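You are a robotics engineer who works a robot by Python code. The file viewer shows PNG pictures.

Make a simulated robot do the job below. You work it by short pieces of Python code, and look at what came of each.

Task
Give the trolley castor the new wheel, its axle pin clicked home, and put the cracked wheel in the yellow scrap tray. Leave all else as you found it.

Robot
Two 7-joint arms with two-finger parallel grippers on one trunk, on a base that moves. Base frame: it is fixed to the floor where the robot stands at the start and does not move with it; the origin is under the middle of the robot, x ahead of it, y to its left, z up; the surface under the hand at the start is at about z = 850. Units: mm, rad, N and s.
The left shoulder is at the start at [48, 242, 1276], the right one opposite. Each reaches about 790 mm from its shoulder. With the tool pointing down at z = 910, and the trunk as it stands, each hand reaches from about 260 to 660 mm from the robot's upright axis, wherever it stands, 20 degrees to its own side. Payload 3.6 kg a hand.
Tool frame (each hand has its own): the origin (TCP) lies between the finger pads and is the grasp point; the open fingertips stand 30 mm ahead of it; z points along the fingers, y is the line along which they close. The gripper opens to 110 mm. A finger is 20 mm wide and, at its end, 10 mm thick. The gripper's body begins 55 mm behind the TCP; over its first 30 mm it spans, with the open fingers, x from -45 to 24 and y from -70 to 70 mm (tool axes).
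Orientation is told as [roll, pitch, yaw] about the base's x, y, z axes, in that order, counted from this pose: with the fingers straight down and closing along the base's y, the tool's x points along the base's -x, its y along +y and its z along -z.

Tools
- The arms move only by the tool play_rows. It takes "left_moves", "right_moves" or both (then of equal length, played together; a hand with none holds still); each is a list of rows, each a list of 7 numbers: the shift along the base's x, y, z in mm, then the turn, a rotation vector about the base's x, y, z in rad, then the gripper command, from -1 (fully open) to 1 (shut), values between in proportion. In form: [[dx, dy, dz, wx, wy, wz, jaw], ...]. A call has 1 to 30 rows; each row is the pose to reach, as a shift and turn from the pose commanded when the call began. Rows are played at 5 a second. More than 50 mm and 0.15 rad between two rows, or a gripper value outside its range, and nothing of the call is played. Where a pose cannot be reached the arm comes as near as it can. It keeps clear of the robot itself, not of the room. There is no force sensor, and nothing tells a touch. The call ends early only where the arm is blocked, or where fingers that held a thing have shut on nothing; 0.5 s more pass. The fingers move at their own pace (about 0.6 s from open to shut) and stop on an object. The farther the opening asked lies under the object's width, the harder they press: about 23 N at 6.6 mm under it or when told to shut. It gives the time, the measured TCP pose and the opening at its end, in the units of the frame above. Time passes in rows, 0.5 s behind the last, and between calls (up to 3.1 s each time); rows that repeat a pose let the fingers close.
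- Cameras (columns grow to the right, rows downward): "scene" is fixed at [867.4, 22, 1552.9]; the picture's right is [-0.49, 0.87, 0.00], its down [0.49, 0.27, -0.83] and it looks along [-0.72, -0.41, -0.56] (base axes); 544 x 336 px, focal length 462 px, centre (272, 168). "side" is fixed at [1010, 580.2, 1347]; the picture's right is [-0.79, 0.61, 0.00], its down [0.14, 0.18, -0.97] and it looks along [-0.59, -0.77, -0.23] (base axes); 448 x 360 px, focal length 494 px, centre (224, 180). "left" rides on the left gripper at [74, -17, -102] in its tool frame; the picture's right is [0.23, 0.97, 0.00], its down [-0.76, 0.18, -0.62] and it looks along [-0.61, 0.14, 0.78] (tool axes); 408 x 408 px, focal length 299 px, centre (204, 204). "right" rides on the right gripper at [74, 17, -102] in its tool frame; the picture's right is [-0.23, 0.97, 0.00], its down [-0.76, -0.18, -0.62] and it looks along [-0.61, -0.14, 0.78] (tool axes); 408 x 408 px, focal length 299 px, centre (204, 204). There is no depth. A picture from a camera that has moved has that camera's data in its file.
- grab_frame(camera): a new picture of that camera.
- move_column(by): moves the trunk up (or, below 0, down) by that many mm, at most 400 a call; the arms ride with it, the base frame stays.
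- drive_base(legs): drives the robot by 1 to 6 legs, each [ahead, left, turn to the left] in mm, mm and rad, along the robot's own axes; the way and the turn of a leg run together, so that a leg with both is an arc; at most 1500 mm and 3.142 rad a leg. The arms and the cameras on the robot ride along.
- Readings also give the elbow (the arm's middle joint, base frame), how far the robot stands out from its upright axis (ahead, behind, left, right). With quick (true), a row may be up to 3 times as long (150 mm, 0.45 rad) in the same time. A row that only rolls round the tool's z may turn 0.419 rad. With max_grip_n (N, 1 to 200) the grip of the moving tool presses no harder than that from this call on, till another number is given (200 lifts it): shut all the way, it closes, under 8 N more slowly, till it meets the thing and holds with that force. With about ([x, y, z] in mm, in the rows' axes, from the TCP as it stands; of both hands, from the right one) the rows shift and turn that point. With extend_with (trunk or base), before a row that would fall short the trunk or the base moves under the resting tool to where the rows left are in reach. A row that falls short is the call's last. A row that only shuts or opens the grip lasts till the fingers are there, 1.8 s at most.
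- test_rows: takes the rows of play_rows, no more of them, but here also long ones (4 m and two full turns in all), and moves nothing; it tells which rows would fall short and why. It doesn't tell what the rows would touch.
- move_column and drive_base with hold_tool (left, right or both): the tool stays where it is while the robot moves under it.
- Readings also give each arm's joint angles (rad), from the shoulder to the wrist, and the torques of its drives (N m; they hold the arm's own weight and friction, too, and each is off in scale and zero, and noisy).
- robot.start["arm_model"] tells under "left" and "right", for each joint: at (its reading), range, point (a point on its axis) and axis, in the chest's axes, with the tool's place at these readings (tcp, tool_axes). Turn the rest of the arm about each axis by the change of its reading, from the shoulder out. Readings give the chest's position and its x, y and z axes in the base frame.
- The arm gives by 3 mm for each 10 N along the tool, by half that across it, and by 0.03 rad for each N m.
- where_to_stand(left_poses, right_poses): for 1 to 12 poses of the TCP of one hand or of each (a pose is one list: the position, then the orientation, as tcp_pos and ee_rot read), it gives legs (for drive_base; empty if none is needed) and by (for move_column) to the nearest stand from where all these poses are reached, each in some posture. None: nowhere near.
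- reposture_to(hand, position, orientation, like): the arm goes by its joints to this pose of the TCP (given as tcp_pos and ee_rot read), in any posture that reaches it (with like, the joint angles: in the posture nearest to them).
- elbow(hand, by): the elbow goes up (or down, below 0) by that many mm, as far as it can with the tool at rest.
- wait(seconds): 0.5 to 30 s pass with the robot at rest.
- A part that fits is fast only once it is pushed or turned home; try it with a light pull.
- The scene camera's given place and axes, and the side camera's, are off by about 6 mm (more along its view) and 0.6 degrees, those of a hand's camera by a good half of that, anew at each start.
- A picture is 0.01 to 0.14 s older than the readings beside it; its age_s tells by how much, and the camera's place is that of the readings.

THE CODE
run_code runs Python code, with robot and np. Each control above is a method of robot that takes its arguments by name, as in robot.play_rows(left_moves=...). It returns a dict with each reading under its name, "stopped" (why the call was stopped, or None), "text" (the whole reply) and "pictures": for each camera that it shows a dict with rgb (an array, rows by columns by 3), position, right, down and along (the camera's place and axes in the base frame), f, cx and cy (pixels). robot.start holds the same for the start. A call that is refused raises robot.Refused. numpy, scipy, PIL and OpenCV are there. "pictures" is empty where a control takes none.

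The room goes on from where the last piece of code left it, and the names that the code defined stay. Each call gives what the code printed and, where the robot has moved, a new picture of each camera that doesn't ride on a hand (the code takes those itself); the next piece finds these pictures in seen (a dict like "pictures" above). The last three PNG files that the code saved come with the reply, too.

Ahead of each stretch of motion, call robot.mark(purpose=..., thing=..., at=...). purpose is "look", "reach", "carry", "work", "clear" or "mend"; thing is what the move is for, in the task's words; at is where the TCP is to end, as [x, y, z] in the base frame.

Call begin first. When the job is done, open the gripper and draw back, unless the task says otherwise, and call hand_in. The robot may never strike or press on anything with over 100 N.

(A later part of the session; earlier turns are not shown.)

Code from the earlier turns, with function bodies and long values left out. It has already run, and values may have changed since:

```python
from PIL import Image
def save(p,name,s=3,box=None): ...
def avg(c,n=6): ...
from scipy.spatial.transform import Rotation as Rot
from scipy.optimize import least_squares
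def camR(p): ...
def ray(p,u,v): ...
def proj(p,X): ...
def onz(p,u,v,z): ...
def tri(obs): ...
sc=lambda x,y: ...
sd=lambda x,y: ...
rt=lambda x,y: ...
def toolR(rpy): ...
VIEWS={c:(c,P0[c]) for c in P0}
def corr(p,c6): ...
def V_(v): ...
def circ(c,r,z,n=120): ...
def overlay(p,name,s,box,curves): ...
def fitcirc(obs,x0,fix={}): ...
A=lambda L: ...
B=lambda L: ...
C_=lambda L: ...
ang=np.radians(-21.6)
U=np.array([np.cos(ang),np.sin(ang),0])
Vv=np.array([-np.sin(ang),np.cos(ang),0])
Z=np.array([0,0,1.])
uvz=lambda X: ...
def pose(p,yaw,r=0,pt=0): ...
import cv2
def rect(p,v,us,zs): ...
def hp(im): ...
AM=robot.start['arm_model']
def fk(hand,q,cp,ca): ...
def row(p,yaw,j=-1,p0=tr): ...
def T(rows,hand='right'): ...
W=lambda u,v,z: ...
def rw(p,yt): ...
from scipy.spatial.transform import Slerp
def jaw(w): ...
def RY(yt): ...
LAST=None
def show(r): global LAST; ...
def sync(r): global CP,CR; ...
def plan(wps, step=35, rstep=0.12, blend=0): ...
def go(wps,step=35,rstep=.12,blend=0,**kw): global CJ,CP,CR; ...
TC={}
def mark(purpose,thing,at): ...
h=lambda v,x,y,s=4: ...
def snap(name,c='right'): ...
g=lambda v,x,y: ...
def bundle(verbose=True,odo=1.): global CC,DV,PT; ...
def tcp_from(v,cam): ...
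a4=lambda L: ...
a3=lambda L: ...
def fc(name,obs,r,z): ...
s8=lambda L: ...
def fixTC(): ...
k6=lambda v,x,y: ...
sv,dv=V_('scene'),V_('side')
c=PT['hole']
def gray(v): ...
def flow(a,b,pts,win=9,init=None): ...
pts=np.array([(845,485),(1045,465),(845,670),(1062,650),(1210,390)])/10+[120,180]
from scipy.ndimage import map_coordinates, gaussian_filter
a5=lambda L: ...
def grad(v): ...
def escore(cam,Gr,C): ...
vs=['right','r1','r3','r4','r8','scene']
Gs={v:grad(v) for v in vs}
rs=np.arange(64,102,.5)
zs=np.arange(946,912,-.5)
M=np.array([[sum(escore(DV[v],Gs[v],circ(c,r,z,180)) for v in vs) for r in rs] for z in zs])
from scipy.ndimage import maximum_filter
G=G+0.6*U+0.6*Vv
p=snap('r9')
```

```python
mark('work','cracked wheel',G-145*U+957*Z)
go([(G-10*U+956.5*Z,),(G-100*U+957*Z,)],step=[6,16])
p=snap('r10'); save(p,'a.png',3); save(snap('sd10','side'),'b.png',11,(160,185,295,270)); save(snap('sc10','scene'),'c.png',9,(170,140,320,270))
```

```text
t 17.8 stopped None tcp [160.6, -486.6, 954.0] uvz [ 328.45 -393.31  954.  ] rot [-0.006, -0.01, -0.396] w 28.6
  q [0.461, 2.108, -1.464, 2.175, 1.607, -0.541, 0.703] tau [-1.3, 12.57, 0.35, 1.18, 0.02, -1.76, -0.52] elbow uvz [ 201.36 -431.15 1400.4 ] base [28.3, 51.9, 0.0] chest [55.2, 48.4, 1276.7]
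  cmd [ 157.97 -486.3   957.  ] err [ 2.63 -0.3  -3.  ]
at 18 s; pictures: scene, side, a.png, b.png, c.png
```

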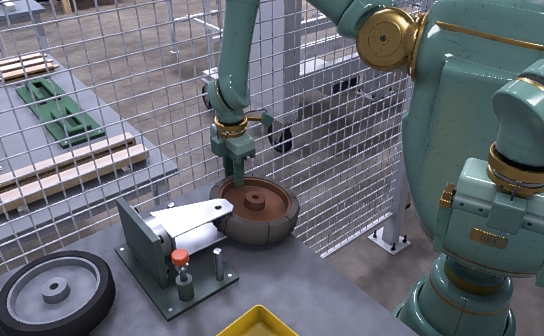

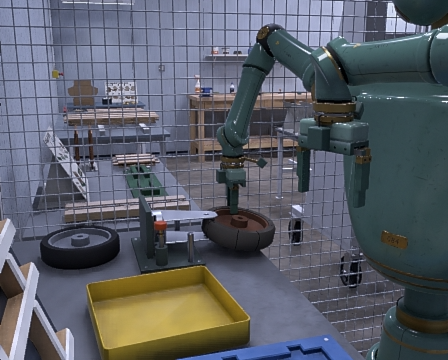

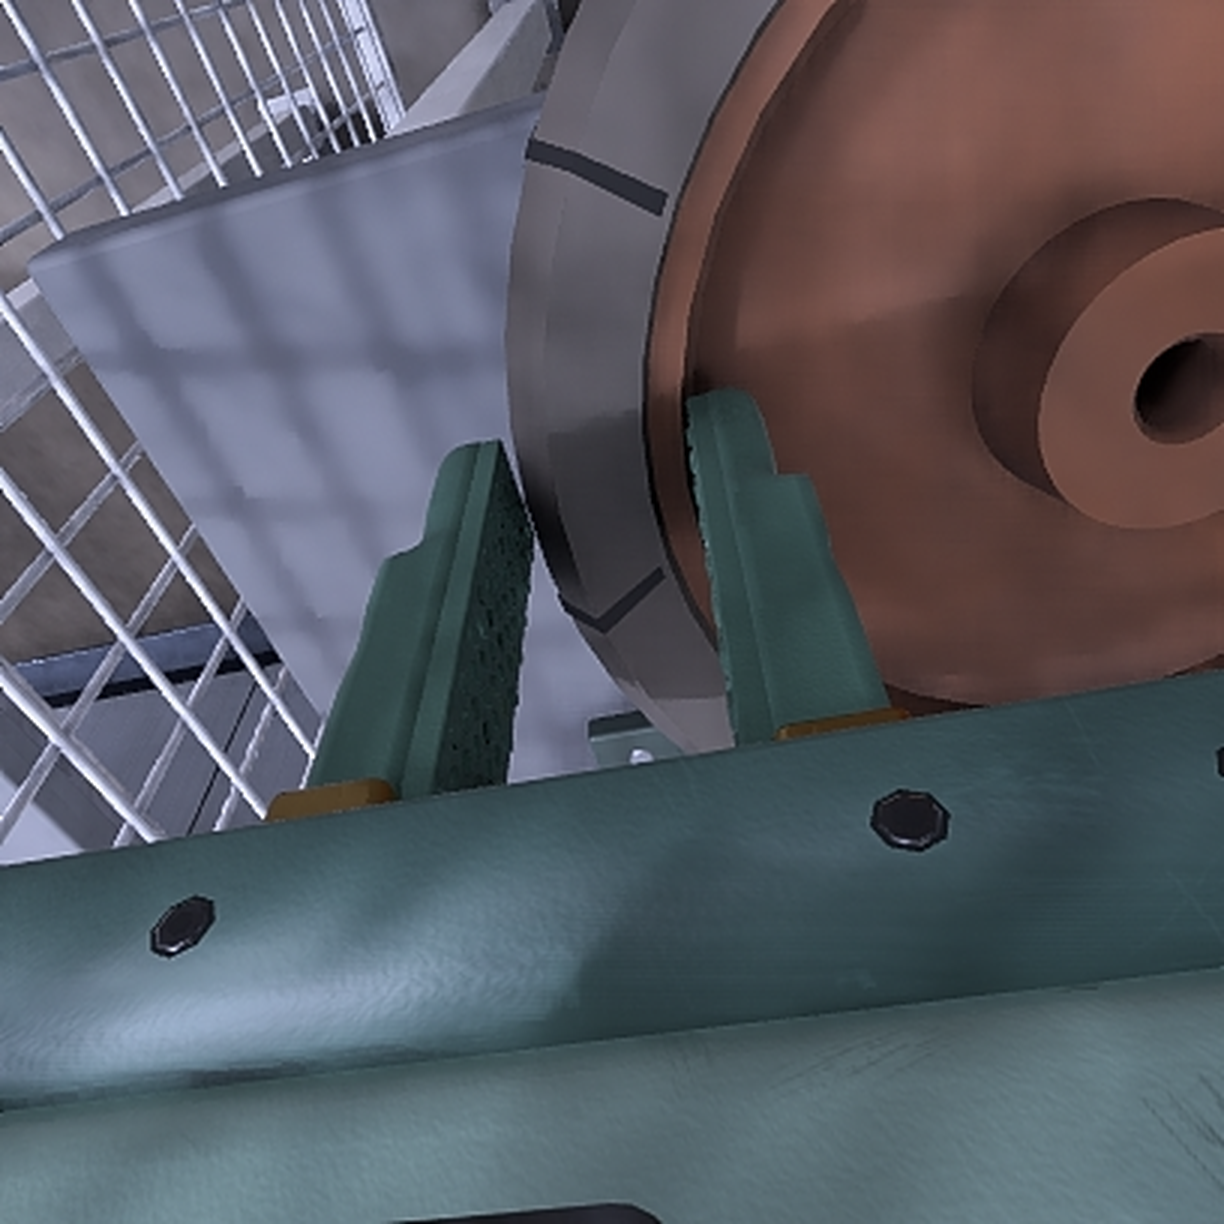

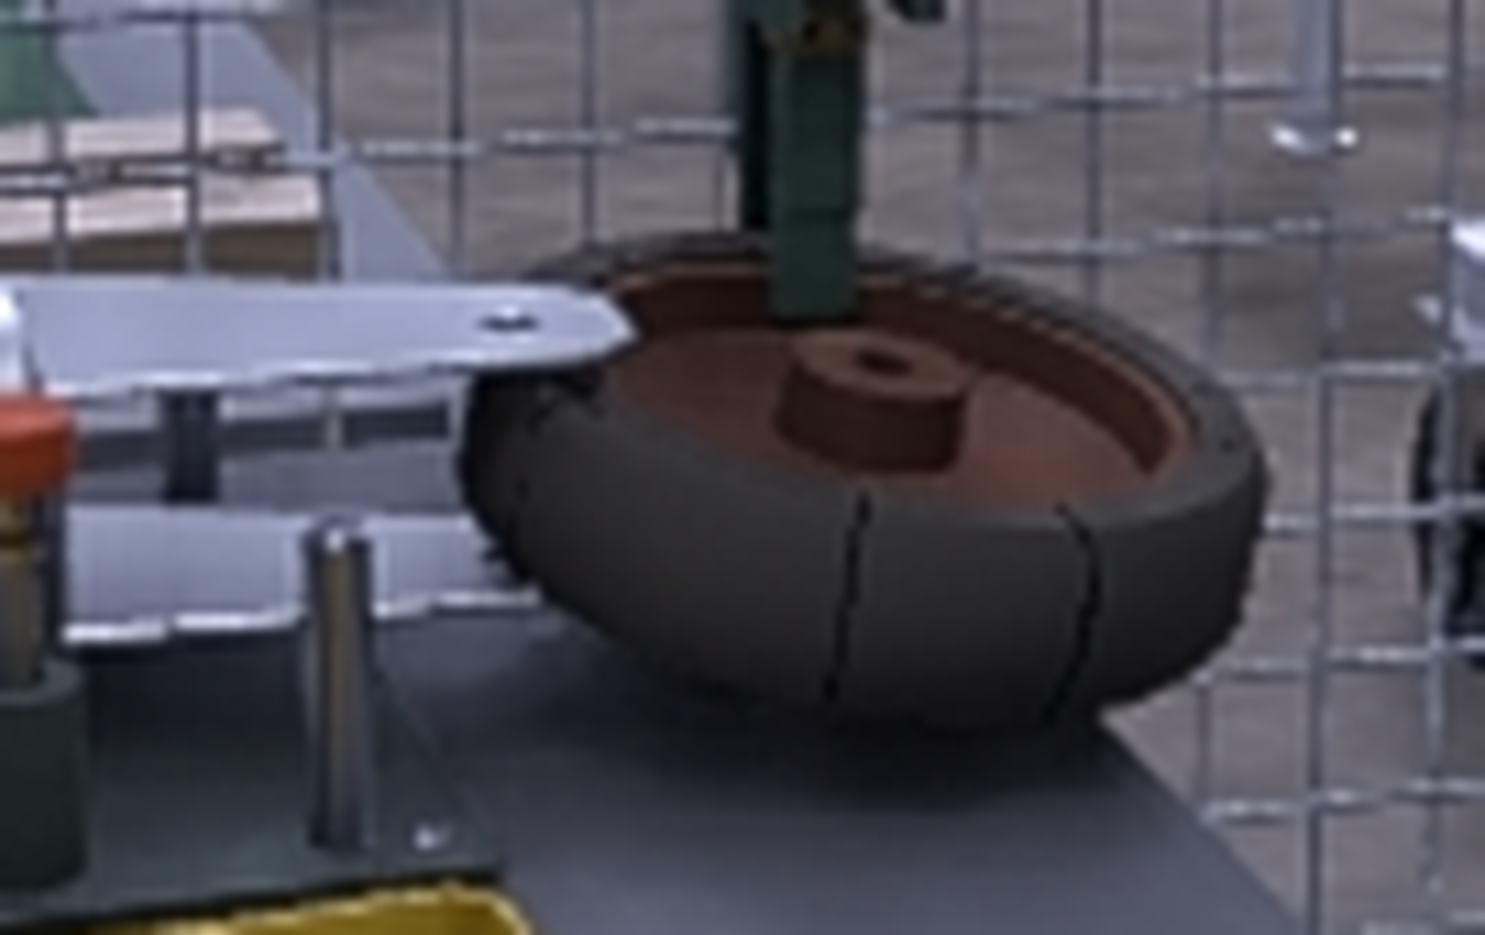

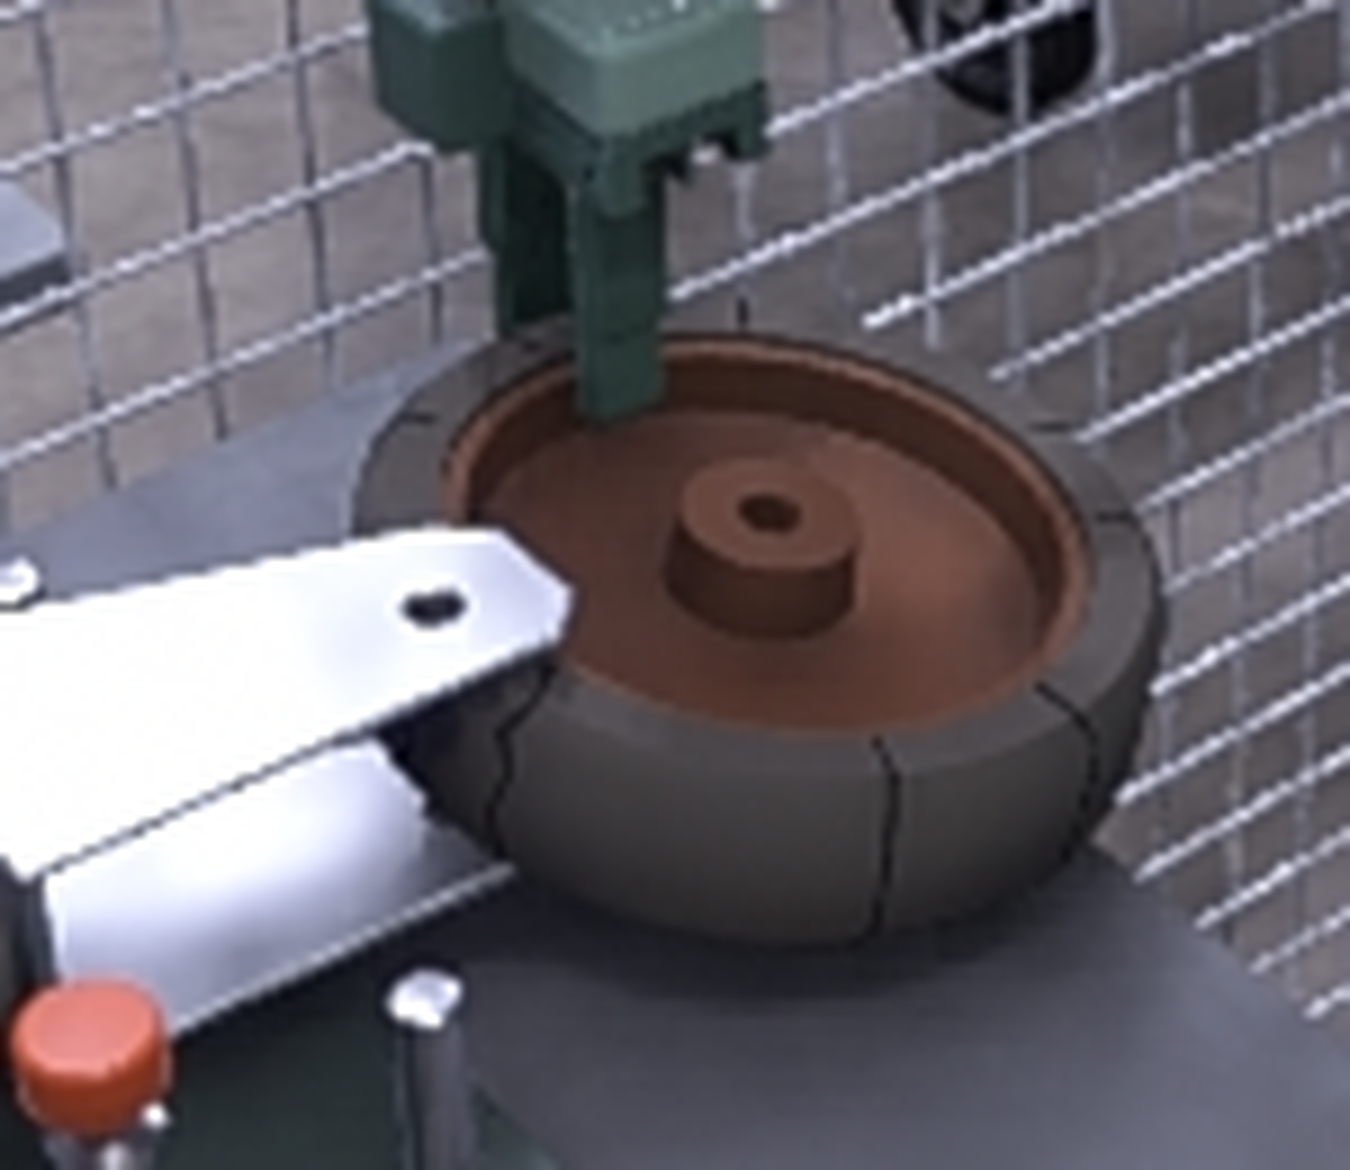

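```python
def wR(x): return Rot.from_rotvec(x[3]*U+x[4]*Vv).as_matrix()
def wc(x,r,z,n=360): return circ([0,0],r,z,n)@wR(x).T+W(*x[:3])   # x: hub top centre (u,v,z), tilt about u, about v
def fitwheel(obs,x0):
    def res(x):
        r=[]
        for p,(R,z),pts in obs:
            C=proj(p,wc(x,R,z,720))
            for uv in pts:
                if R==0: r+=list(C[0]-uv); continue
                d=np.linalg.norm(C[:-1]-uv,axis=1);i=d.argmin();t=C[i+1]-C[i];t/=np.linalg.norm(t);e=uv-C[i]; r.append(t[0]*e[1]-t[1]*e[0])
        return r
    o=least_squares(res,x0,x_scale=[1,1,1,.01,.01],loss='soft_l1',f_scale=.5); return o.x,o.fun
HUB=(22.3,0);TI=(79,-2.7);RI=(73,-5.7);TO=(94,-2.7);CEN=(0,0)
s9=lambda L:np.array(L)/9+[170,140]; d11=lambda L:np.array(L)/11+[160,185]
r10=V_('r10')
x,e=fitwheel([(sv,CEN,s9([(770,513)])),(dv,CEN,d11([(880,361)])),(r10,HUB,a3([(1039,420),(1140,529),(1100,290),(1200,230)])),
(r10,RI,a3([(686,370),(722,195),(836,0)])),(sv,TI,s9([(820,733),(650,700),(1000,700),(700,331),(950,405),(441,490)])),(sv,RI,s9([(1064,590),(466,495),(720,354)])),(dv,TI,d11([(1000,508),(800,478),(640,412)])),(dv,RI,d11([(1178,440),(700,280)]))],[330,-310,930,0,0])
print(x,np.degrees(x[3:]),e)
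overlay(V_('sd10'),'a.png',11,(160,185,295,270),[wc(x,*HUB,40),wc(x,*TI,120),wc(x,94,-49.5,120),wc(x,100,-40,120)])
# wrench from joint torques: fit link masses on free poses first
def jac(q,cp,ca):
    m=AM['right'];R=np.eye(3);t=np.zeros(3);C=np.array(ca).T;out=[]
    for i in range(7):
        a=np.array(m['axis'][i]);a/=np.linalg.norm(a);pt=np.array(m['point'][i]);o=(cp+C@(R@pt+t),C@R@a)
        Ri=Rot.from_rotvec(a*(q[i]-m['at'][i])).as_matrix();t=R@(pt-Ri@pt)+t;R=R@Ri;out.append((*o,C@R))
    return out
for pt,a,_ in jac(LAST['right_joint angles'],np.array(LAST['chest position']),LAST['chest axes']):
    r_=W(*x[:3])-26*Z-pt; print(uvz(a),'torque per N at wheel centre (u,v,z)',uvz(np.cross(a,r_))/1000)
print(LAST['text'])
print(np.mean([robot.grab_frame(camera='side').get('right_joint torques',[0]) for _ in range(3)],0))
```

```text
[ 331.94 -306.59  931.     -0.09   -0.15] [-5.07 -8.62] [-0.05  0.13  0.1   0.13  0.13 -0.36  0.1  -1.03 -0.49  0.74 -0.18 -0.41 -0.75  0.06  0.44 -0.98 -0.1   0.13 -0.15  0.46  0.43  0.33 -0.    0.79
 -0.34]
[ 0.37 -0.93 -0.  ] torque per N at wheel centre (u,v,z) [0.34 0.14 0.12]
[-0.86 -0.34 -0.37] torque per N at wheel centre (u,v,z) [ 0.07 -0.39  0.2 ]
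[ 0.14 -0.87  0.47] torque per N at wheel centre (u,v,z) [0.4  0.14 0.14]
[0.81 0.38 0.46] torque per N at wheel centre (u,v,z) [-0.24  0.46  0.05]
[ 0.39  0.23 -0.89] torque per N at wheel centre (u,v,z) [0.02 0.09 0.03]
[ 0.55 -0.67 -0.49] torque per N at wheel centre (u,v,z) [0.2  0.13 0.05]
[ 0.01 -0.   -1.  ] torque per N at wheel centre (u,v,z) [ 0.09 -0.    0.  ]
time: 17.8
left_tcp_pos: [374.2, 47.9, 1148.7]
left_ee_rot: [0.003, 0.001, 0.002]
left_gripper_width: 110.0
left_joint angles: [1.906, 0.241, -1.618, 1.925, 2.377, -1.812, 2.238]
left_joint torques: [14.46, 1.28, 5.23, -1.42, 0.03, 0.22, 0.18]
left_elbow: [375.1, 336.9, 1355.0]
right_tcp_pos: [160.6, -486.6, 954.0]
right_ee_rot: [-0.006, -0.01, -0.396]
right_gripper_width: 28.6
right_joint angles: [0.461, 2.108, -1.464, 2.175, 1.607, -0.541, 0.703]
right_joint torques: [-1.3, 12.57, 0.35, 1.18, 0.02, -1.76, -0.52]
right_elbow: [28.5, -475.0, 1400.4]
right joints allow a turn about the tool's z of: [3.491, -3.665]
trunk travel left (down, up): [-391.0, 372.0]
robot x, y, heading: [28.3, 51.9, 0.0]
stands out: [423.0, 300.0, 340.0, 598.0]
chest position: [55.2, 48.4, 1276.7]
chest axes: [[0.9968, 0.0004, -0.0796], [-0.0003, 1.0, 0.0011], [0.0796, -0.0011, 0.9968]]
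[0.]
at 18 s; pictures: a.png
```

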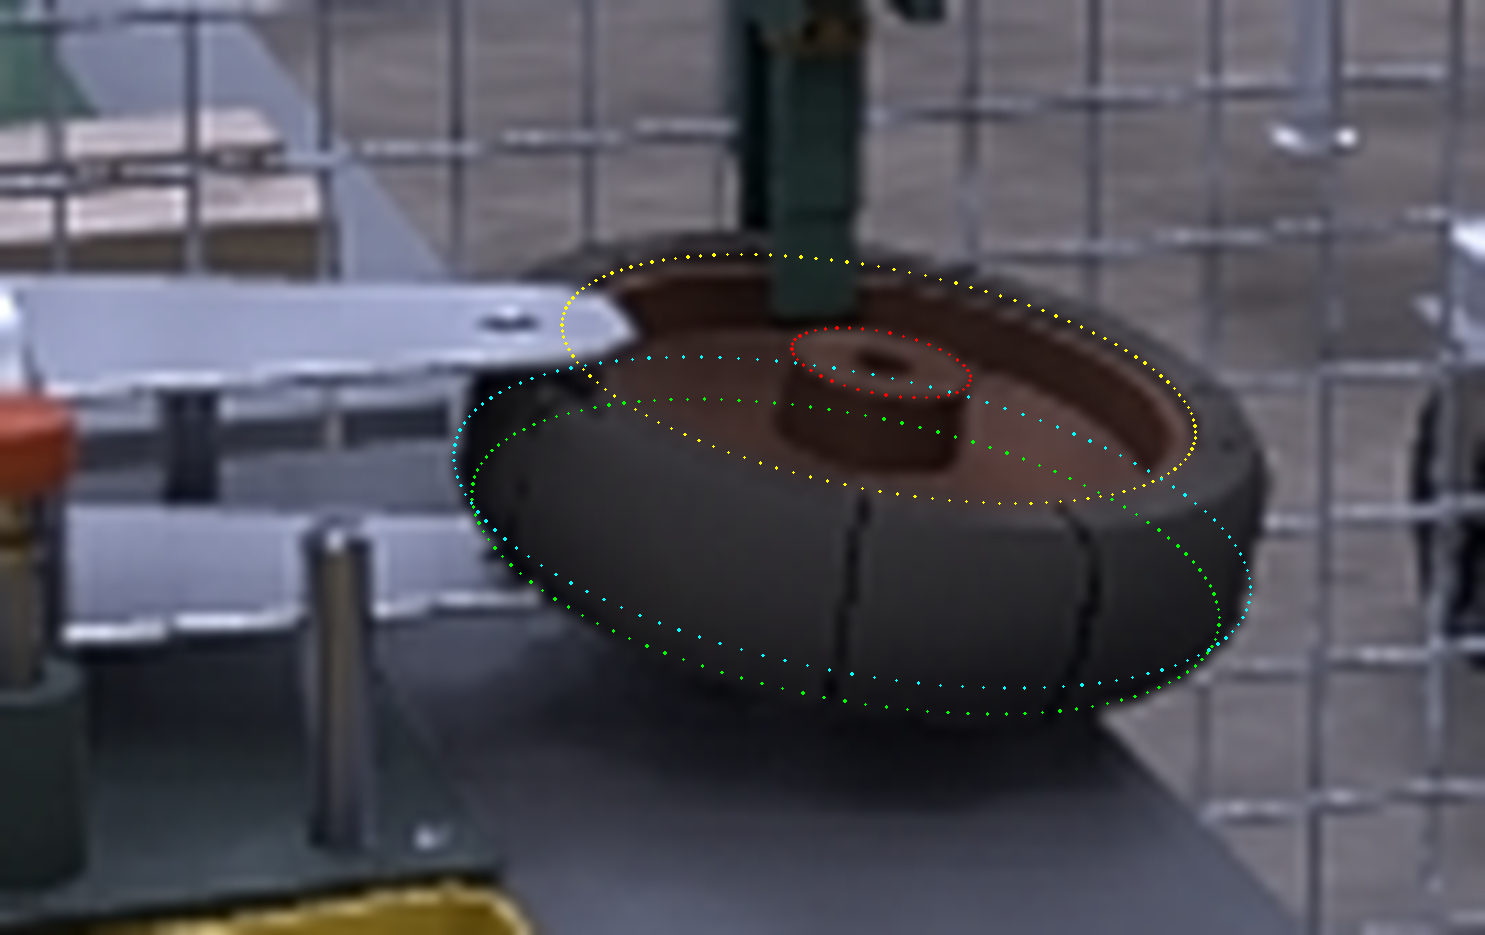

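```python
print('table corner',uvz(onz(r10,30/3,268/3,850)),uvz(onz(r10,530/3,110/3,850)))
dR=Rot.from_rotvec(np.radians(6.5)*U+np.radians(8.3)*Vv)
gp=CP-24*Z
tgt=gp+dR.apply(24*Z)+3*Z+15*Vv+2*U
mark('work','cracked wheel',tgt)
go([(tgt,dR*CR)],step=6,rstep=.04)
p=snap('r11'); save(p,'a.png',3); save(snap('sd11','side'),'b.png',11,(160,185,295,270)); save(snap('sc11','scene'),'c.png',9,(170,140,320,270))
```

```text
table corner [ 289.49 -514.14  850.  ] [ 287.   -398.25  850.  ]
t 19.3 stopped stopped in row 5 (right hand): the held thing left the tool; the commanded pose is now the measured one tcp [167.0, -477.2, 960.4] uvz [ 330.94 -382.21  960.4 ] rot [0.116, 0.144, -0.368] w 0.4
  q [0.494, 2.066, -1.405, 2.066, 2.103, -0.775, 0.377] tau [0.36, 10.55, 2.82, 0.36, -0.01, -0.04, 0.02] elbow uvz [ 204.4  -436.94 1390.  ] base [28.3, 51.9, 0.0] chest [54.4, 50.0, 1276.8]
  cmd [ 167.57 -476.88  959.59] err [-0.57 -0.32  0.81]
time: 19.3
left_tcp_pos: [373.2, 48.7, 1149.2]
left_ee_rot: [0.003, -0.001, 0.002]
left_gripper_width: 110.0
left_joint angles: [1.906, 0.241, -1.62, 1.925, 2.377, -1.81, 2.238]
left_joint torques: [15.04, 0.88, 5.48, -1.79, 0.11, 0.15, 0.18]
left_elbow: [375.1, 336.9, 1355.0]
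right_tcp_pos: [167.0, -477.2, 960.4]
right_ee_rot: [0.116, 0.144, -0.368]
right_gripper_width: 0.4
right_joint angles: [0.494, 2.066, -1.405, 2.066, 2.103, -0.775, 0.377]
right_joint torques: [0.36, 10.55, 2.82, 0.36, -0.01, -0.04, 0.02]
right_elbow: [29.2, -481.5, 1390.0]
right joints allow a turn about the tool's z of: [3.316, -3.665]
trunk travel left (down, up): [-391.0, 372.0]
robot x, y, heading: [28.3, 51.9, 0.0]
stands out: [422.0, 300.0, 341.0, 611.0]
chest position: [54.4, 50.0, 1276.8]
chest axes: [[0.9969, 0.0003, -0.0787], [-0.0003, 1.0, 0.0006], [0.0787, -0.0006, 0.9969]]
stopped in row 5 (right hand): the held thing left the tool; the commanded pose is now the measured one
Traceback (most recent call last):
  File "code27", line 7, in <module>
    go([(tgt,dR*CR)],step=6,rstep=.04)
    ~~^^^^^^^^^^^^^^^^^^^^^^^^^^^^^^^^
  File "code11", line 36, in go
    if r['stopped']: print(r['text']); raise RuntimeError('stopped')
                                       ^^^^^^^^^^^^^^^^^^^^^^^^^^^^^
RuntimeError: stopped
at 19 s; pictures: scene, side
```

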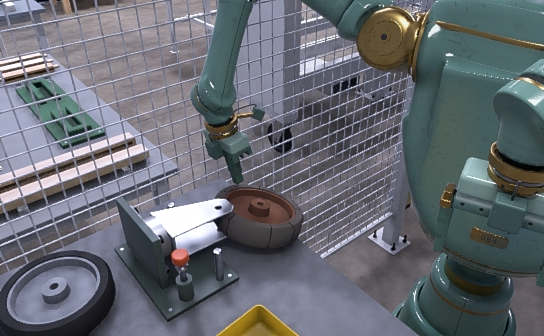

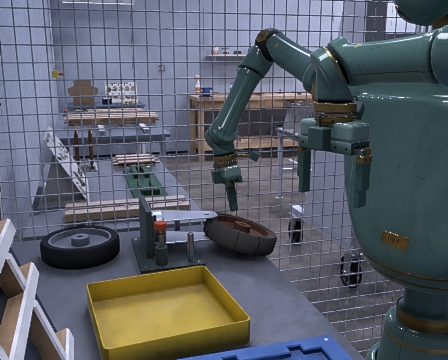

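```python
sync(LAST); CJ=1
p=snap('r11'); save(p,'a.png',3); save(snap('sd11','side'),'b.png',11,(160,185,295,270)); save(snap('sc11','scene'),'c.png',9,(170,140,320,270))
```

```text
at 19 s; pictures: a.png, b.png, c.png
```

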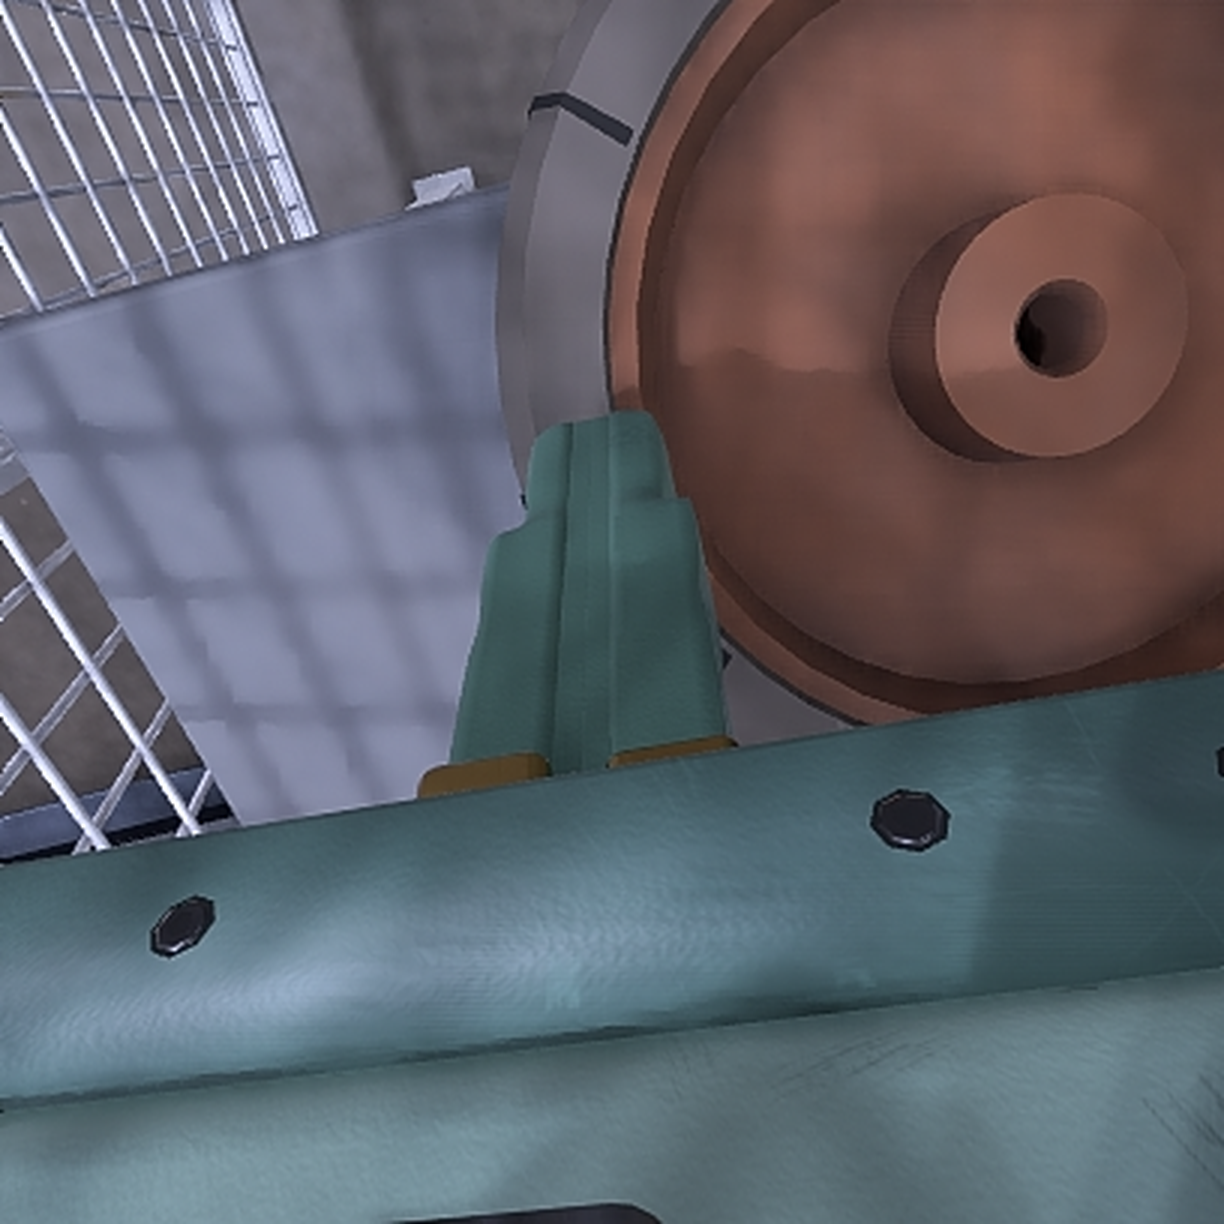

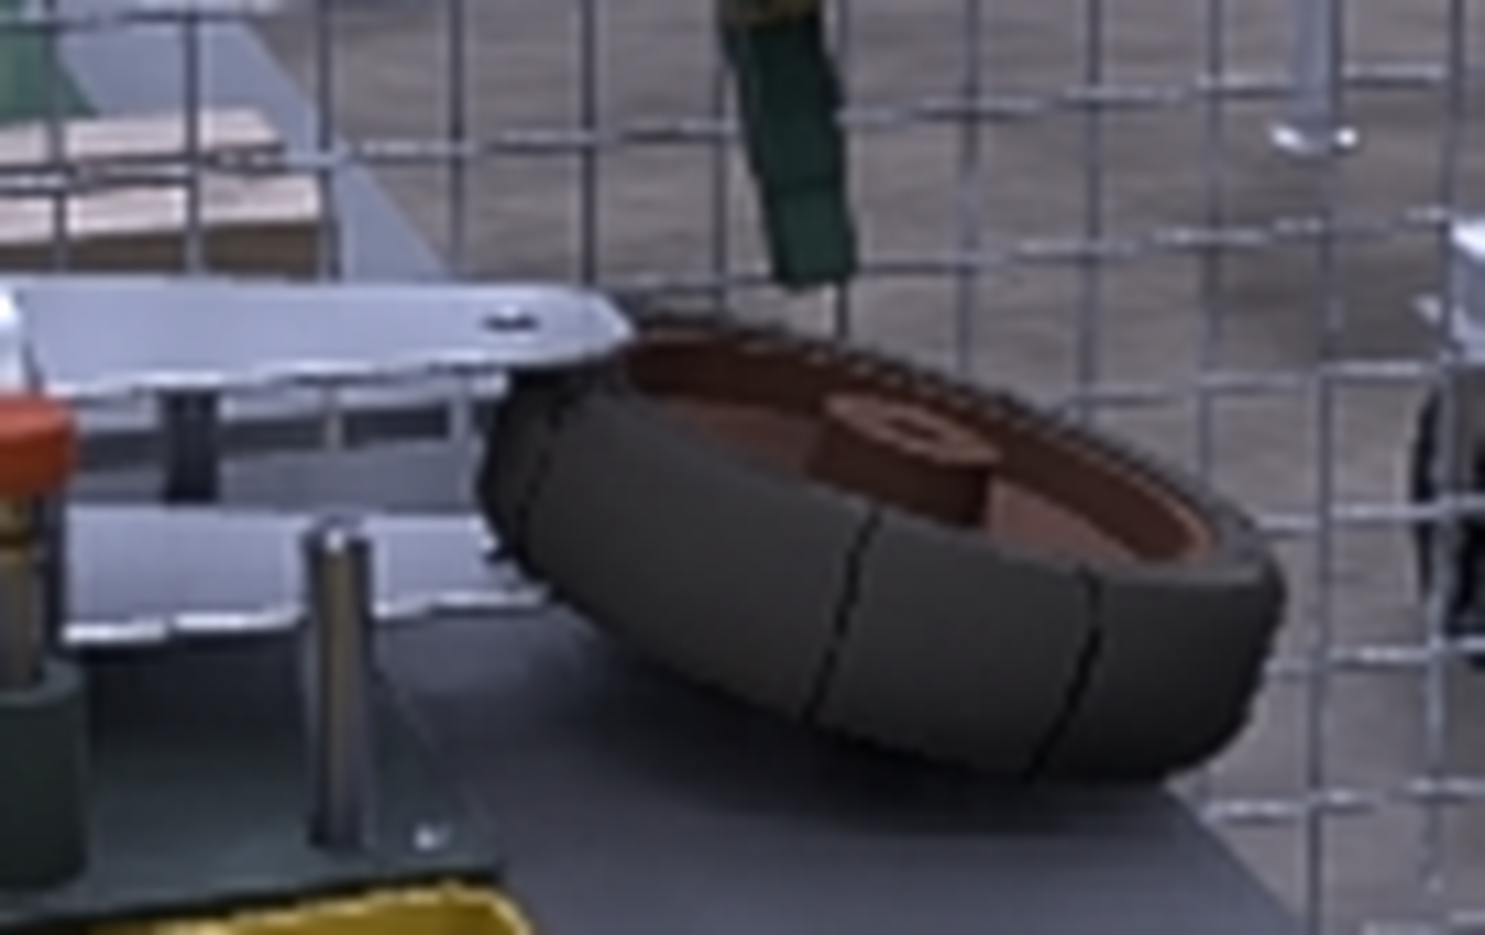

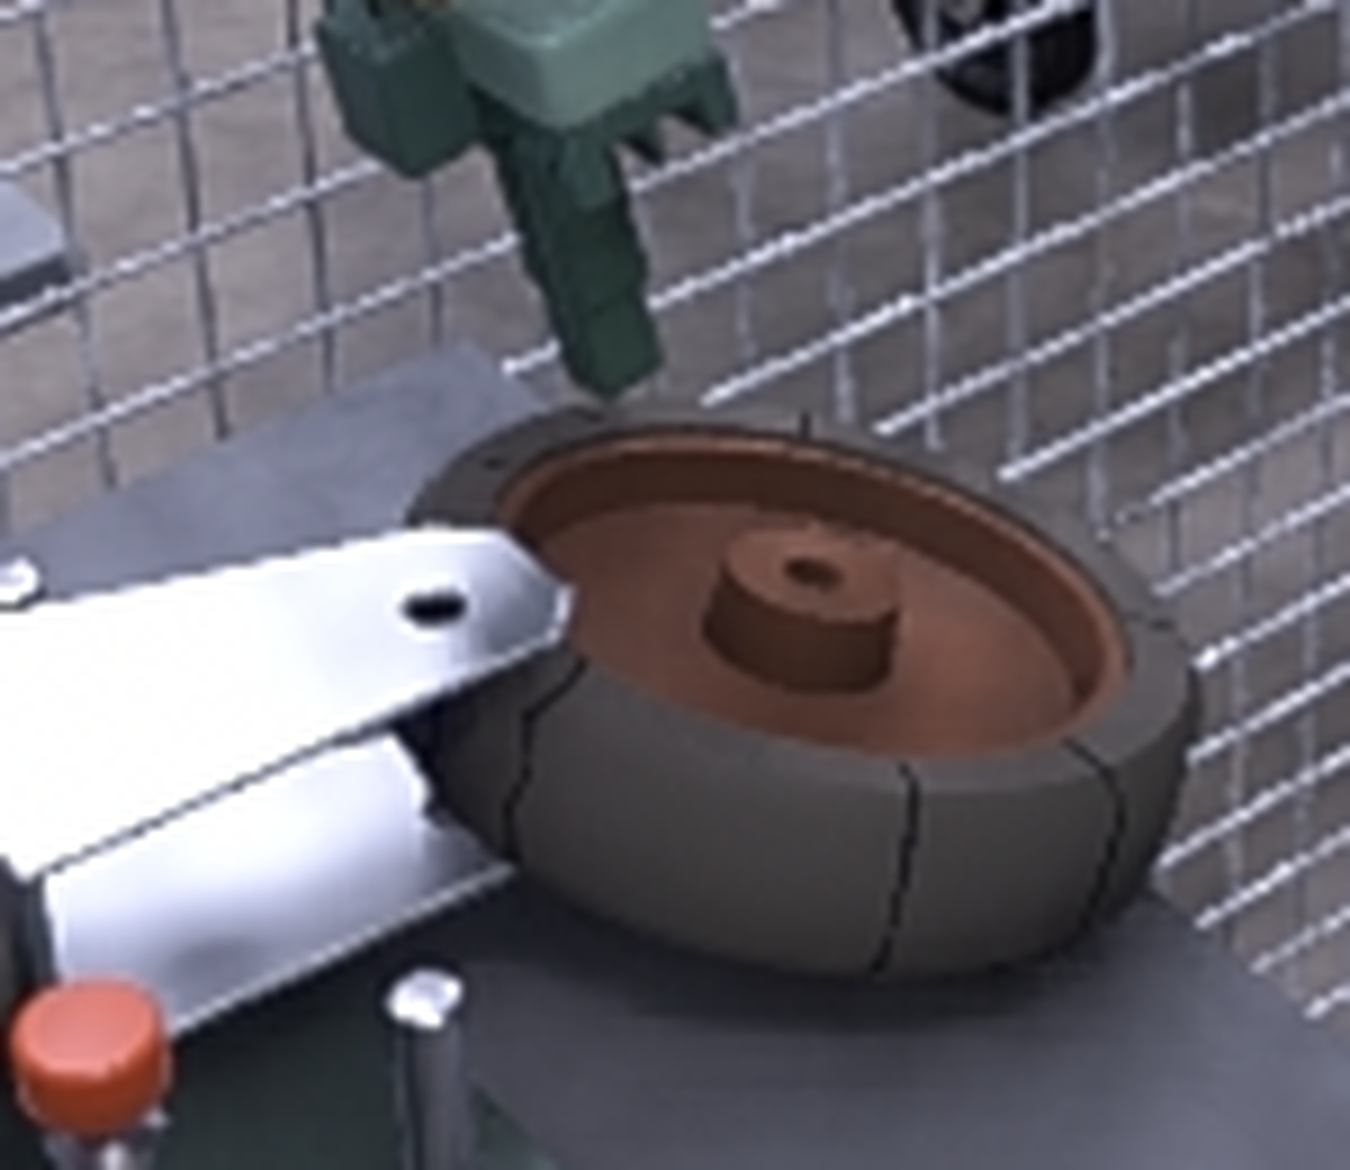

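```python
r11=V_('r11')
x,e=fitwheel([(sv,CEN,s9([(812,572)])),(dv,CEN,d11([(912,428)])),(r11,HUB,a3([(936,335),(1050,457),(1187,310),(1075,192),(980,230),(1150,410)])),(r11,CEN,a3([(1061,328)])),
(r11,RI,a3([(638,330),(672,150),(775,0),(800,668),(880,705)])),(sv,TI,s9([(900,755),(750,728),(620,665),(1050,735),(700,427),(950,478),(1132,660)])),(sv,RI,s9([(1103,660),(700,450)])),(dv,TI,d11([(1100,560),(880,508),(700,440)]))],[325,-305,915,0,-.25])
print(x,np.degrees(x[3:]),e); XO=x
overlay(r11,'a.png',5,(130,0,408,260),[wc(x,*HUB,80),wc(x,*TI,200),wc(x,*RI,200),wc(x,23,-20,80),wc(x,70,-20,200)])
n=wR(x)@Z; Hc=W(*x[:3]); RG=Rot.from_matrix(wR(x))*RY(0.2)
for z in (-18,-20,-22,-24):
    out=[]
    for uv in a3([(889,355),(915,425),(985,461),(920,260),(1000,683),(800,632),(1160,635),(672,240),(740,90)]):
        d=ray(r11,*uv);X=r11['position']+d*((Hc+z*n-r11['position'])@n)/(d@n);out.append(np.linalg.norm(X-Hc-z*n))
    print(z,np.array(out))
wps=[(CP+22*Z+10*Vv-6*U,None,jaw(30)),(Hc+50*n,RG,jaw(68)),(Hc+13*n,)]
rows,*_=plan(wps,step=[15,25,12],blend=.6); T(rows)
```

```text
[ 326.88 -296.44  917.18   -0.01   -0.32] [ -0.59 -18.56] [ 0.13 -0.08  0.1  -0.11 -1.67 -1.37 -1.01 -0.43 -0.43 -1.02 -0.2   0.53 -1.12  0.38 -0.12  1.48  0.41 -0.28 -0.14 -0.91 -0.79 -0.3   0.74  0.7
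  0.5  -0.49 -0.2   0.12  0.93]
-18 [23.82 23.8  22.97 23.85 67.85 68.8  67.59 68.05 69.2 ]
-20 [23.18 23.27 22.9  23.56 68.45 68.91 68.64 68.02 69.43]
-22 [22.54 22.74 22.86 23.29 69.06 69.02 69.7  67.99 69.66]
-24 [21.91 22.23 22.85 23.04 69.68 69.13 70.77 67.96 69.9 ]
right hand would fall short: row 6, 7 (row 6: joint 4 at its end (1 is at the shoulder); short by 15.0 mm and 0.087 rad; another posture of the arm reaches the last pose; with extend_with the robot looks for a place from which the rows are in reach)
--
at 19 s; pictures: scene, side, a.png
```

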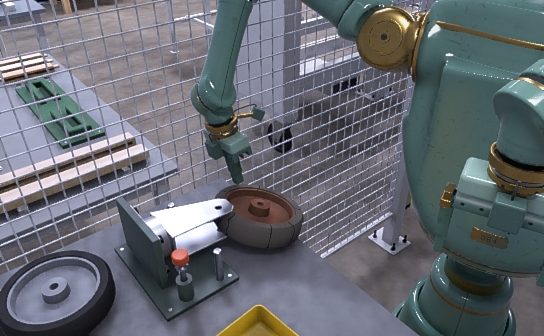

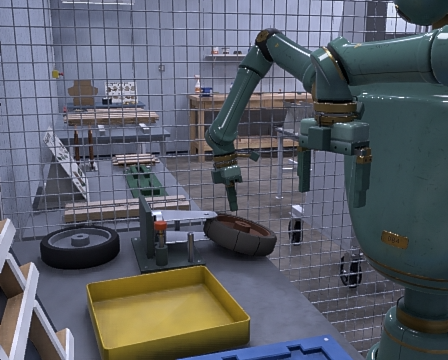

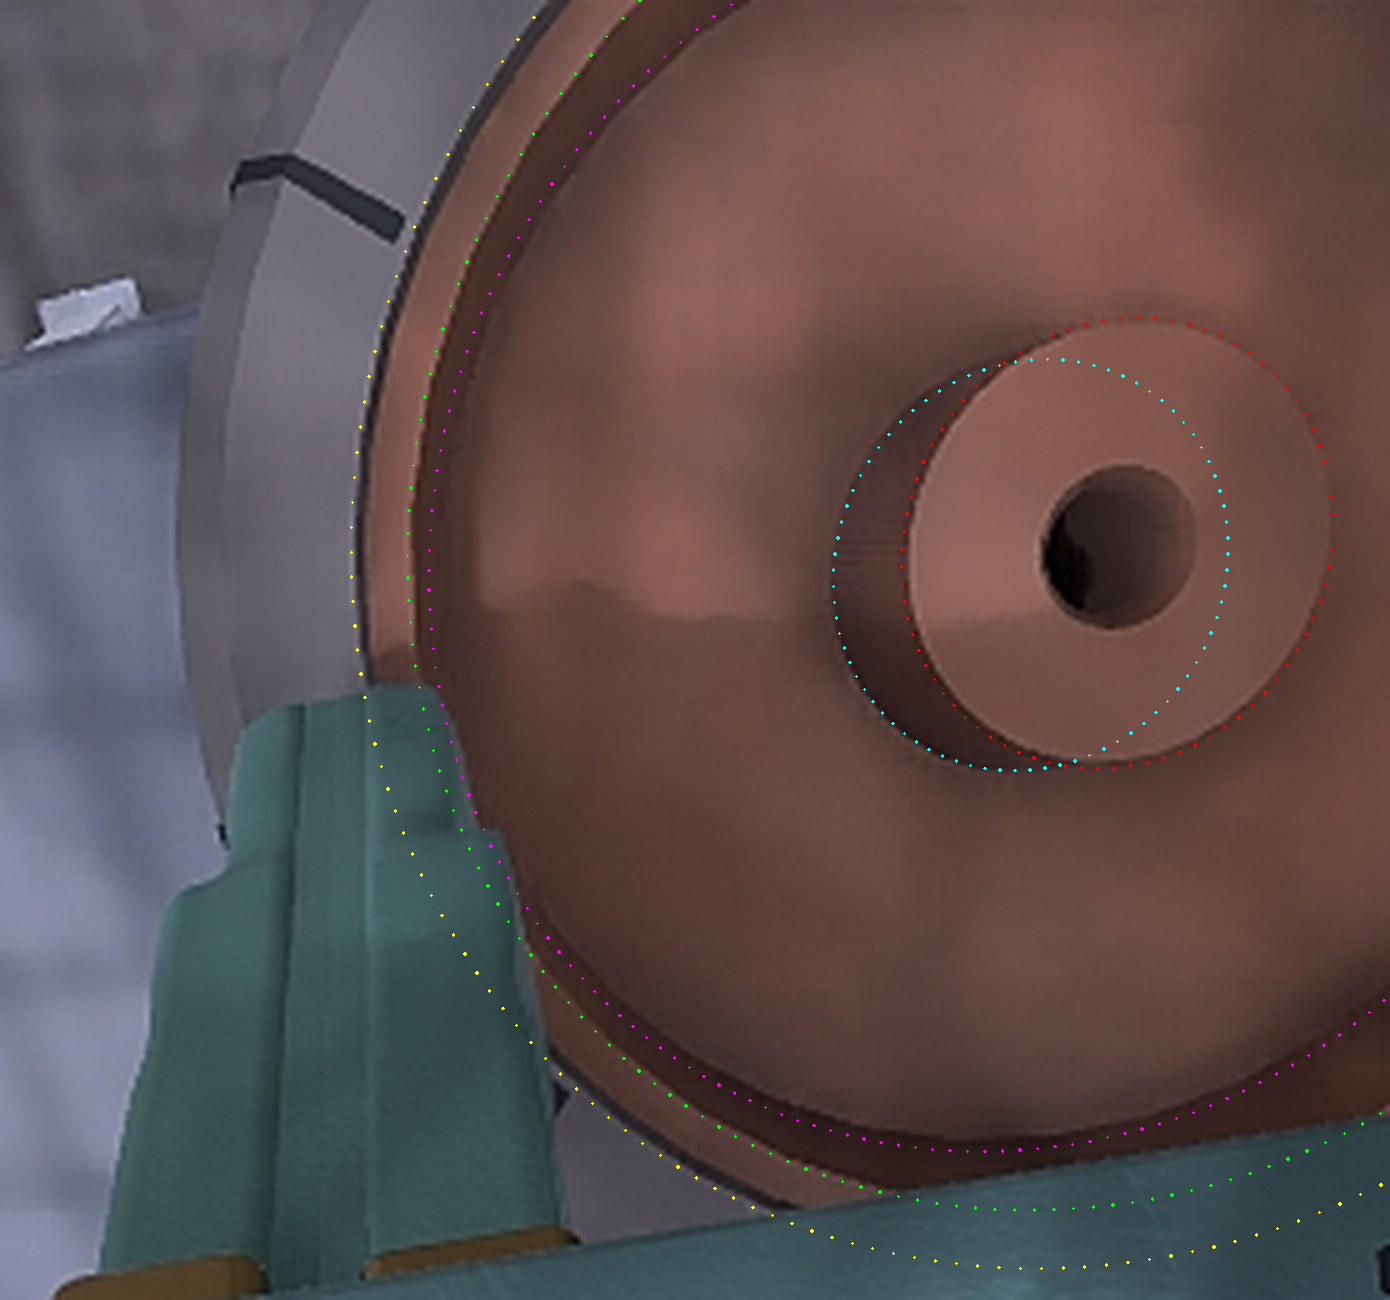

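```python
mark('mend','cracked wheel',Hc+12*n)
r=show(robot.move_column(by=80)); sync(r); print(r['chest axes'])
wps=[(Hc+75*n-15*Vv,Slerp([0,1],Rot.concatenate([CR,RG]))(.85),jaw(66)),(Hc+45*n,RG,jaw(70))]
go(wps,step=[25,18],rstep=.11,blend=.6)
p=snap('r12'); overlay(V_('r12'),'a.png',4,(40,0,370,290),[wc(x,*HUB,80),wc(x,*TI,200),wc(x,*RI,200)])
NW=PT['hub']*[1,1,0]
print(robot.where_to_stand(right_poses=[pose(NW+914*Z,ang),pose(NW+1060*Z,ang)])['text'])
```

```text
t 20.9 stopped None tcp [167.0, -476.9, 1039.6] uvz [ 330.83 -381.93 1039.6 ] rot [0.116, 0.143, -0.369] w 0.4
  q [0.265, 2.061, -1.257, 2.049, 2.168, -0.712, 0.34] tau [2.85, 11.29, 1.89, -0.18, 0.08, -0.23, -0.04] elbow uvz [ 212.73 -429.99 1478.7 ] base [28.3, 51.9, 0.0] chest [40.3, 48.9, 1356.7]
[[0.9992, 0.0002, -0.0391], [-0.0002, 1.0, 0.0004], [0.0391, -0.0004, 0.9992]]
t 22.8 stopped None tcp [182.6, -389.4, 960.1] uvz [ 313.12 -294.84  960.1 ] rot [-0.013, -0.326, -0.372] w 71.1
  q [0.71, 1.768, -1.899, 2.356, 0.283, -0.852, 2.035] tau [0.18, 7.99, 1.53, 2.51, -0.12, -0.04, -0.05] elbow uvz [ 212.79 -454.05 1376.  ] base [28.3, 51.9, 0.0] chest [38.6, 50.0, 1355.9]
  cmd [ 181.65 -390.26  959.84] err [0.95 0.86 0.26]
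legs: [[150.0, -150.0, 0.0]]
by: -100.0
at 23 s; pictures: scene, side, a.png
```

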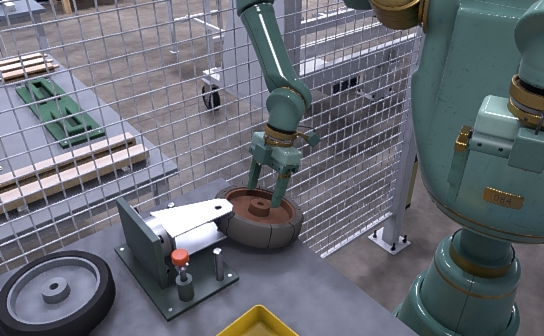

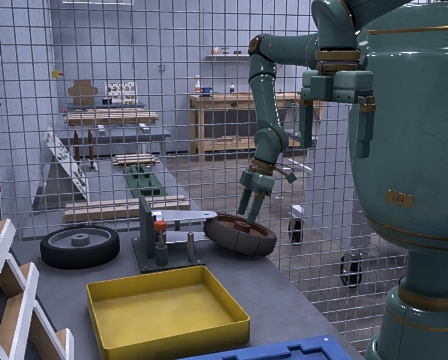

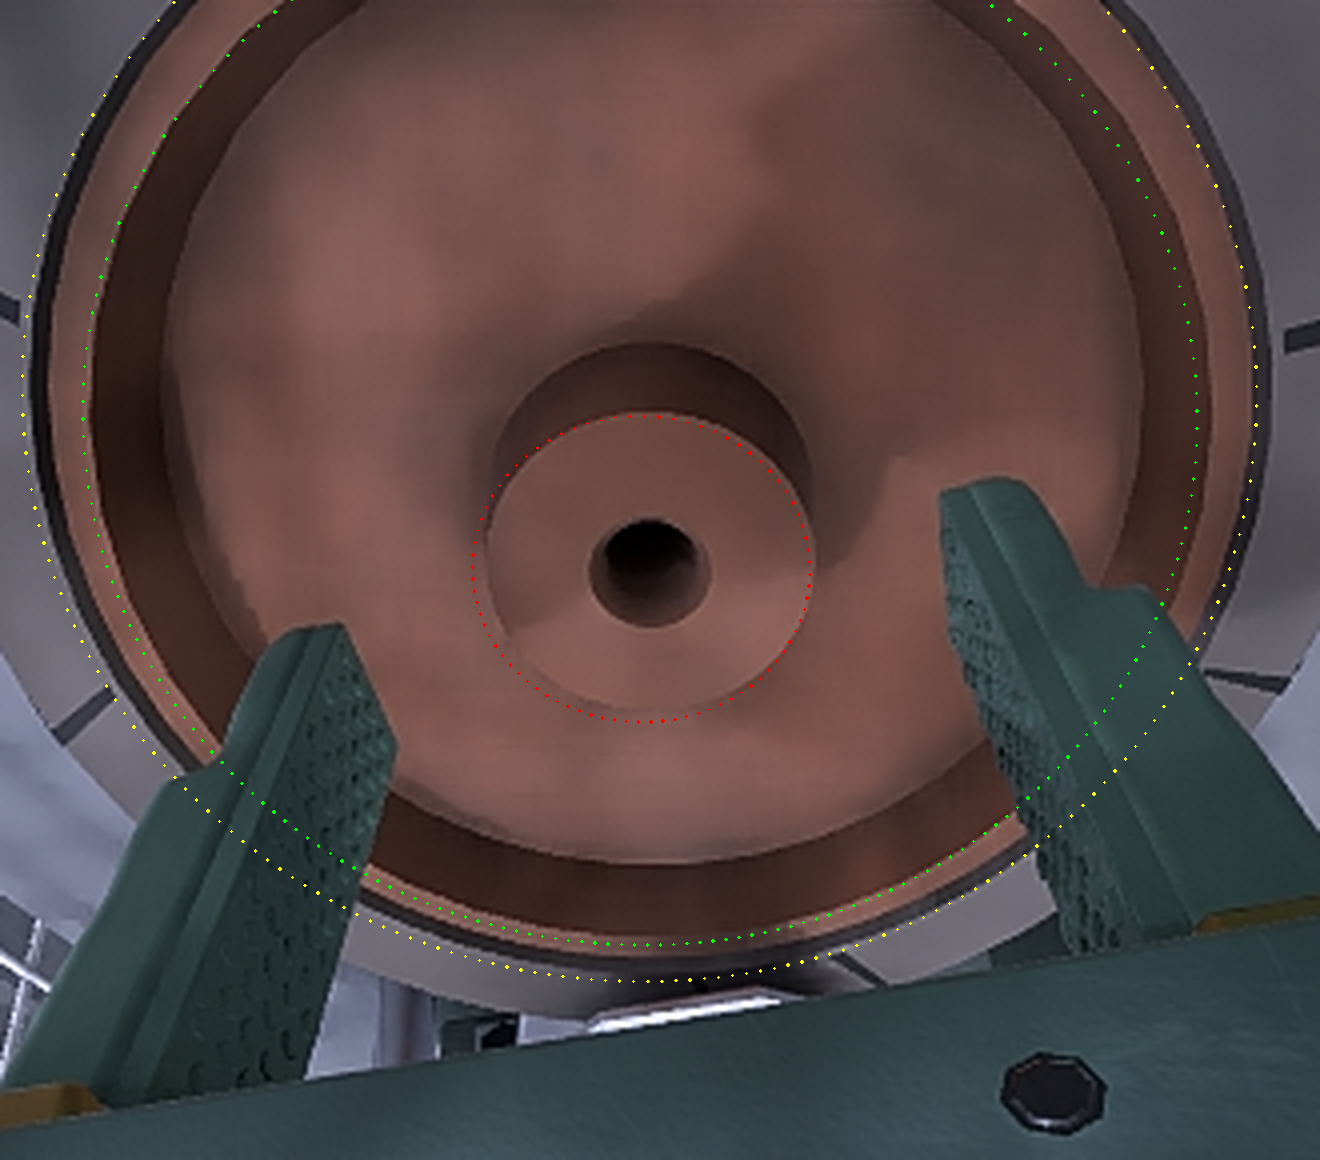

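```python
b4=lambda L:np.array(L)/4+[40,0]
r12=V_('r12'); HUB=(21.9,0)
o12=[(r12,CEN,b4([(651,573)])),(r12,HUB,b4([(486,570),(650,410),(817,560),(540,450),(765,450)])),(r12,RI,b4([(91,410),(1212,410),(650,934),(170,125),(1125,125),(450,895),(900,882)])),(r12,TI,b4([(30,400),(1272,390),(650,970),(110,115),(1185,90),(450,937),(900,925)]))]
x,e=fitwheel(o12+[(sv,CEN,s9([(812,572)])),(dv,CEN,d11([(912,428)]))],XO); print(x,np.degrees(x[3:]),e)
fixTC(); off=TC['r12'][0]-CP; print('cam-derived tcp minus cmd',uvz(off))
n=wR(x)@Z; Hc=W(*x[:3])
for z in (-18,-20,-22,-24):
    out=[]
    for uv in b4([(650,343),(530,395),(775,400),(162,390),(1143,390),(650,863),(360,0),(940,0)]):
        d=ray(r12,*uv);X=r12['position']+d*((Hc+z*n-r12['position'])@n)/(d@n);out.append(np.linalg.norm(X-Hc-z*n))
    print(z,np.array(out))
HG=Hc-off+11.5*n
mark('mend','cracked wheel',HG)
go([(HG+8*n,None,jaw(62)),(HG,None,jaw(58))],step=[14,8])
go([(CP,None,1)])
p=snap('r13'); overlay(V_('r13'),'a.png',3,(0,0,408,408),[wc(x,*HUB,80),wc(x,*TI,200),wc(x,*RI,200)]); save(snap('sd13','side'),'b.png',11,(160,185,295,270))
```

```text
[ 326.41 -295.04  916.49    0.     -0.31] [  0.14 -17.86] [-0.11  0.31 -0.22  0.26  0.13 -0.26  0.59  0.5   0.25 -0.11  0.79 -0.41 -0.59  0.34  0.75  0.19 -0.17 -2.91 -1.04 -0.09  0.57  0.7   0.39  0.43
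  0.28]
cam-derived tcp minus cmd [-0.9   1.23 -1.05]
-18 [24.15 23.81 23.6  68.44 68.44 67.22 69.51 69.46]
-20 [23.51 23.44 23.22 69.07 69.02 69.   69.55 69.48]
-22 [22.86 23.1  22.86 69.72 69.62 70.78 69.6  69.5 ]
-24 [22.22 22.77 22.52 70.37 70.23 72.56 69.64 69.52]
t 23.8 stopped None tcp [192.7, -394.5, 928.4] uvz [ 324.39 -295.86  928.4 ] rot [-0.014, -0.325, -0.372] w 58.0
  q [0.707, 1.66, -1.916, 2.241, 0.248, -0.833, 2.089] tau [1.28, 7.57, 1.25, 2.33, -0.14, -0.27, 0.0] elbow uvz [ 231.16 -452.37 1352.6 ] base [28.3, 51.9, 0.0] chest [38.8, 50.0, 1355.9]
  cmd [ 191.97 -394.69  928.48] err [ 0.73  0.19 -0.08]
t 25.1 stopped None tcp [192.7, -394.7, 928.8] uvz [ 324.47 -296.05  928.8 ] rot [-0.012, -0.325, -0.372] w 45.5
  q [0.707, 1.662, -1.915, 2.241, 0.25, -0.827, 2.084] tau [1.92, 7.74, 1.48, 2.1, -0.19, -0.43, 0.04] elbow uvz [ 234.02 -447.37 1350.5 ] base [28.3, 51.9, 0.0] chest [38.5, 50.1, 1355.9]
  cmd [ 191.97 -394.69  928.48] err [ 0.73 -0.01  0.32]
at 25 s; pictures: scene, side, a.png, b.png
```

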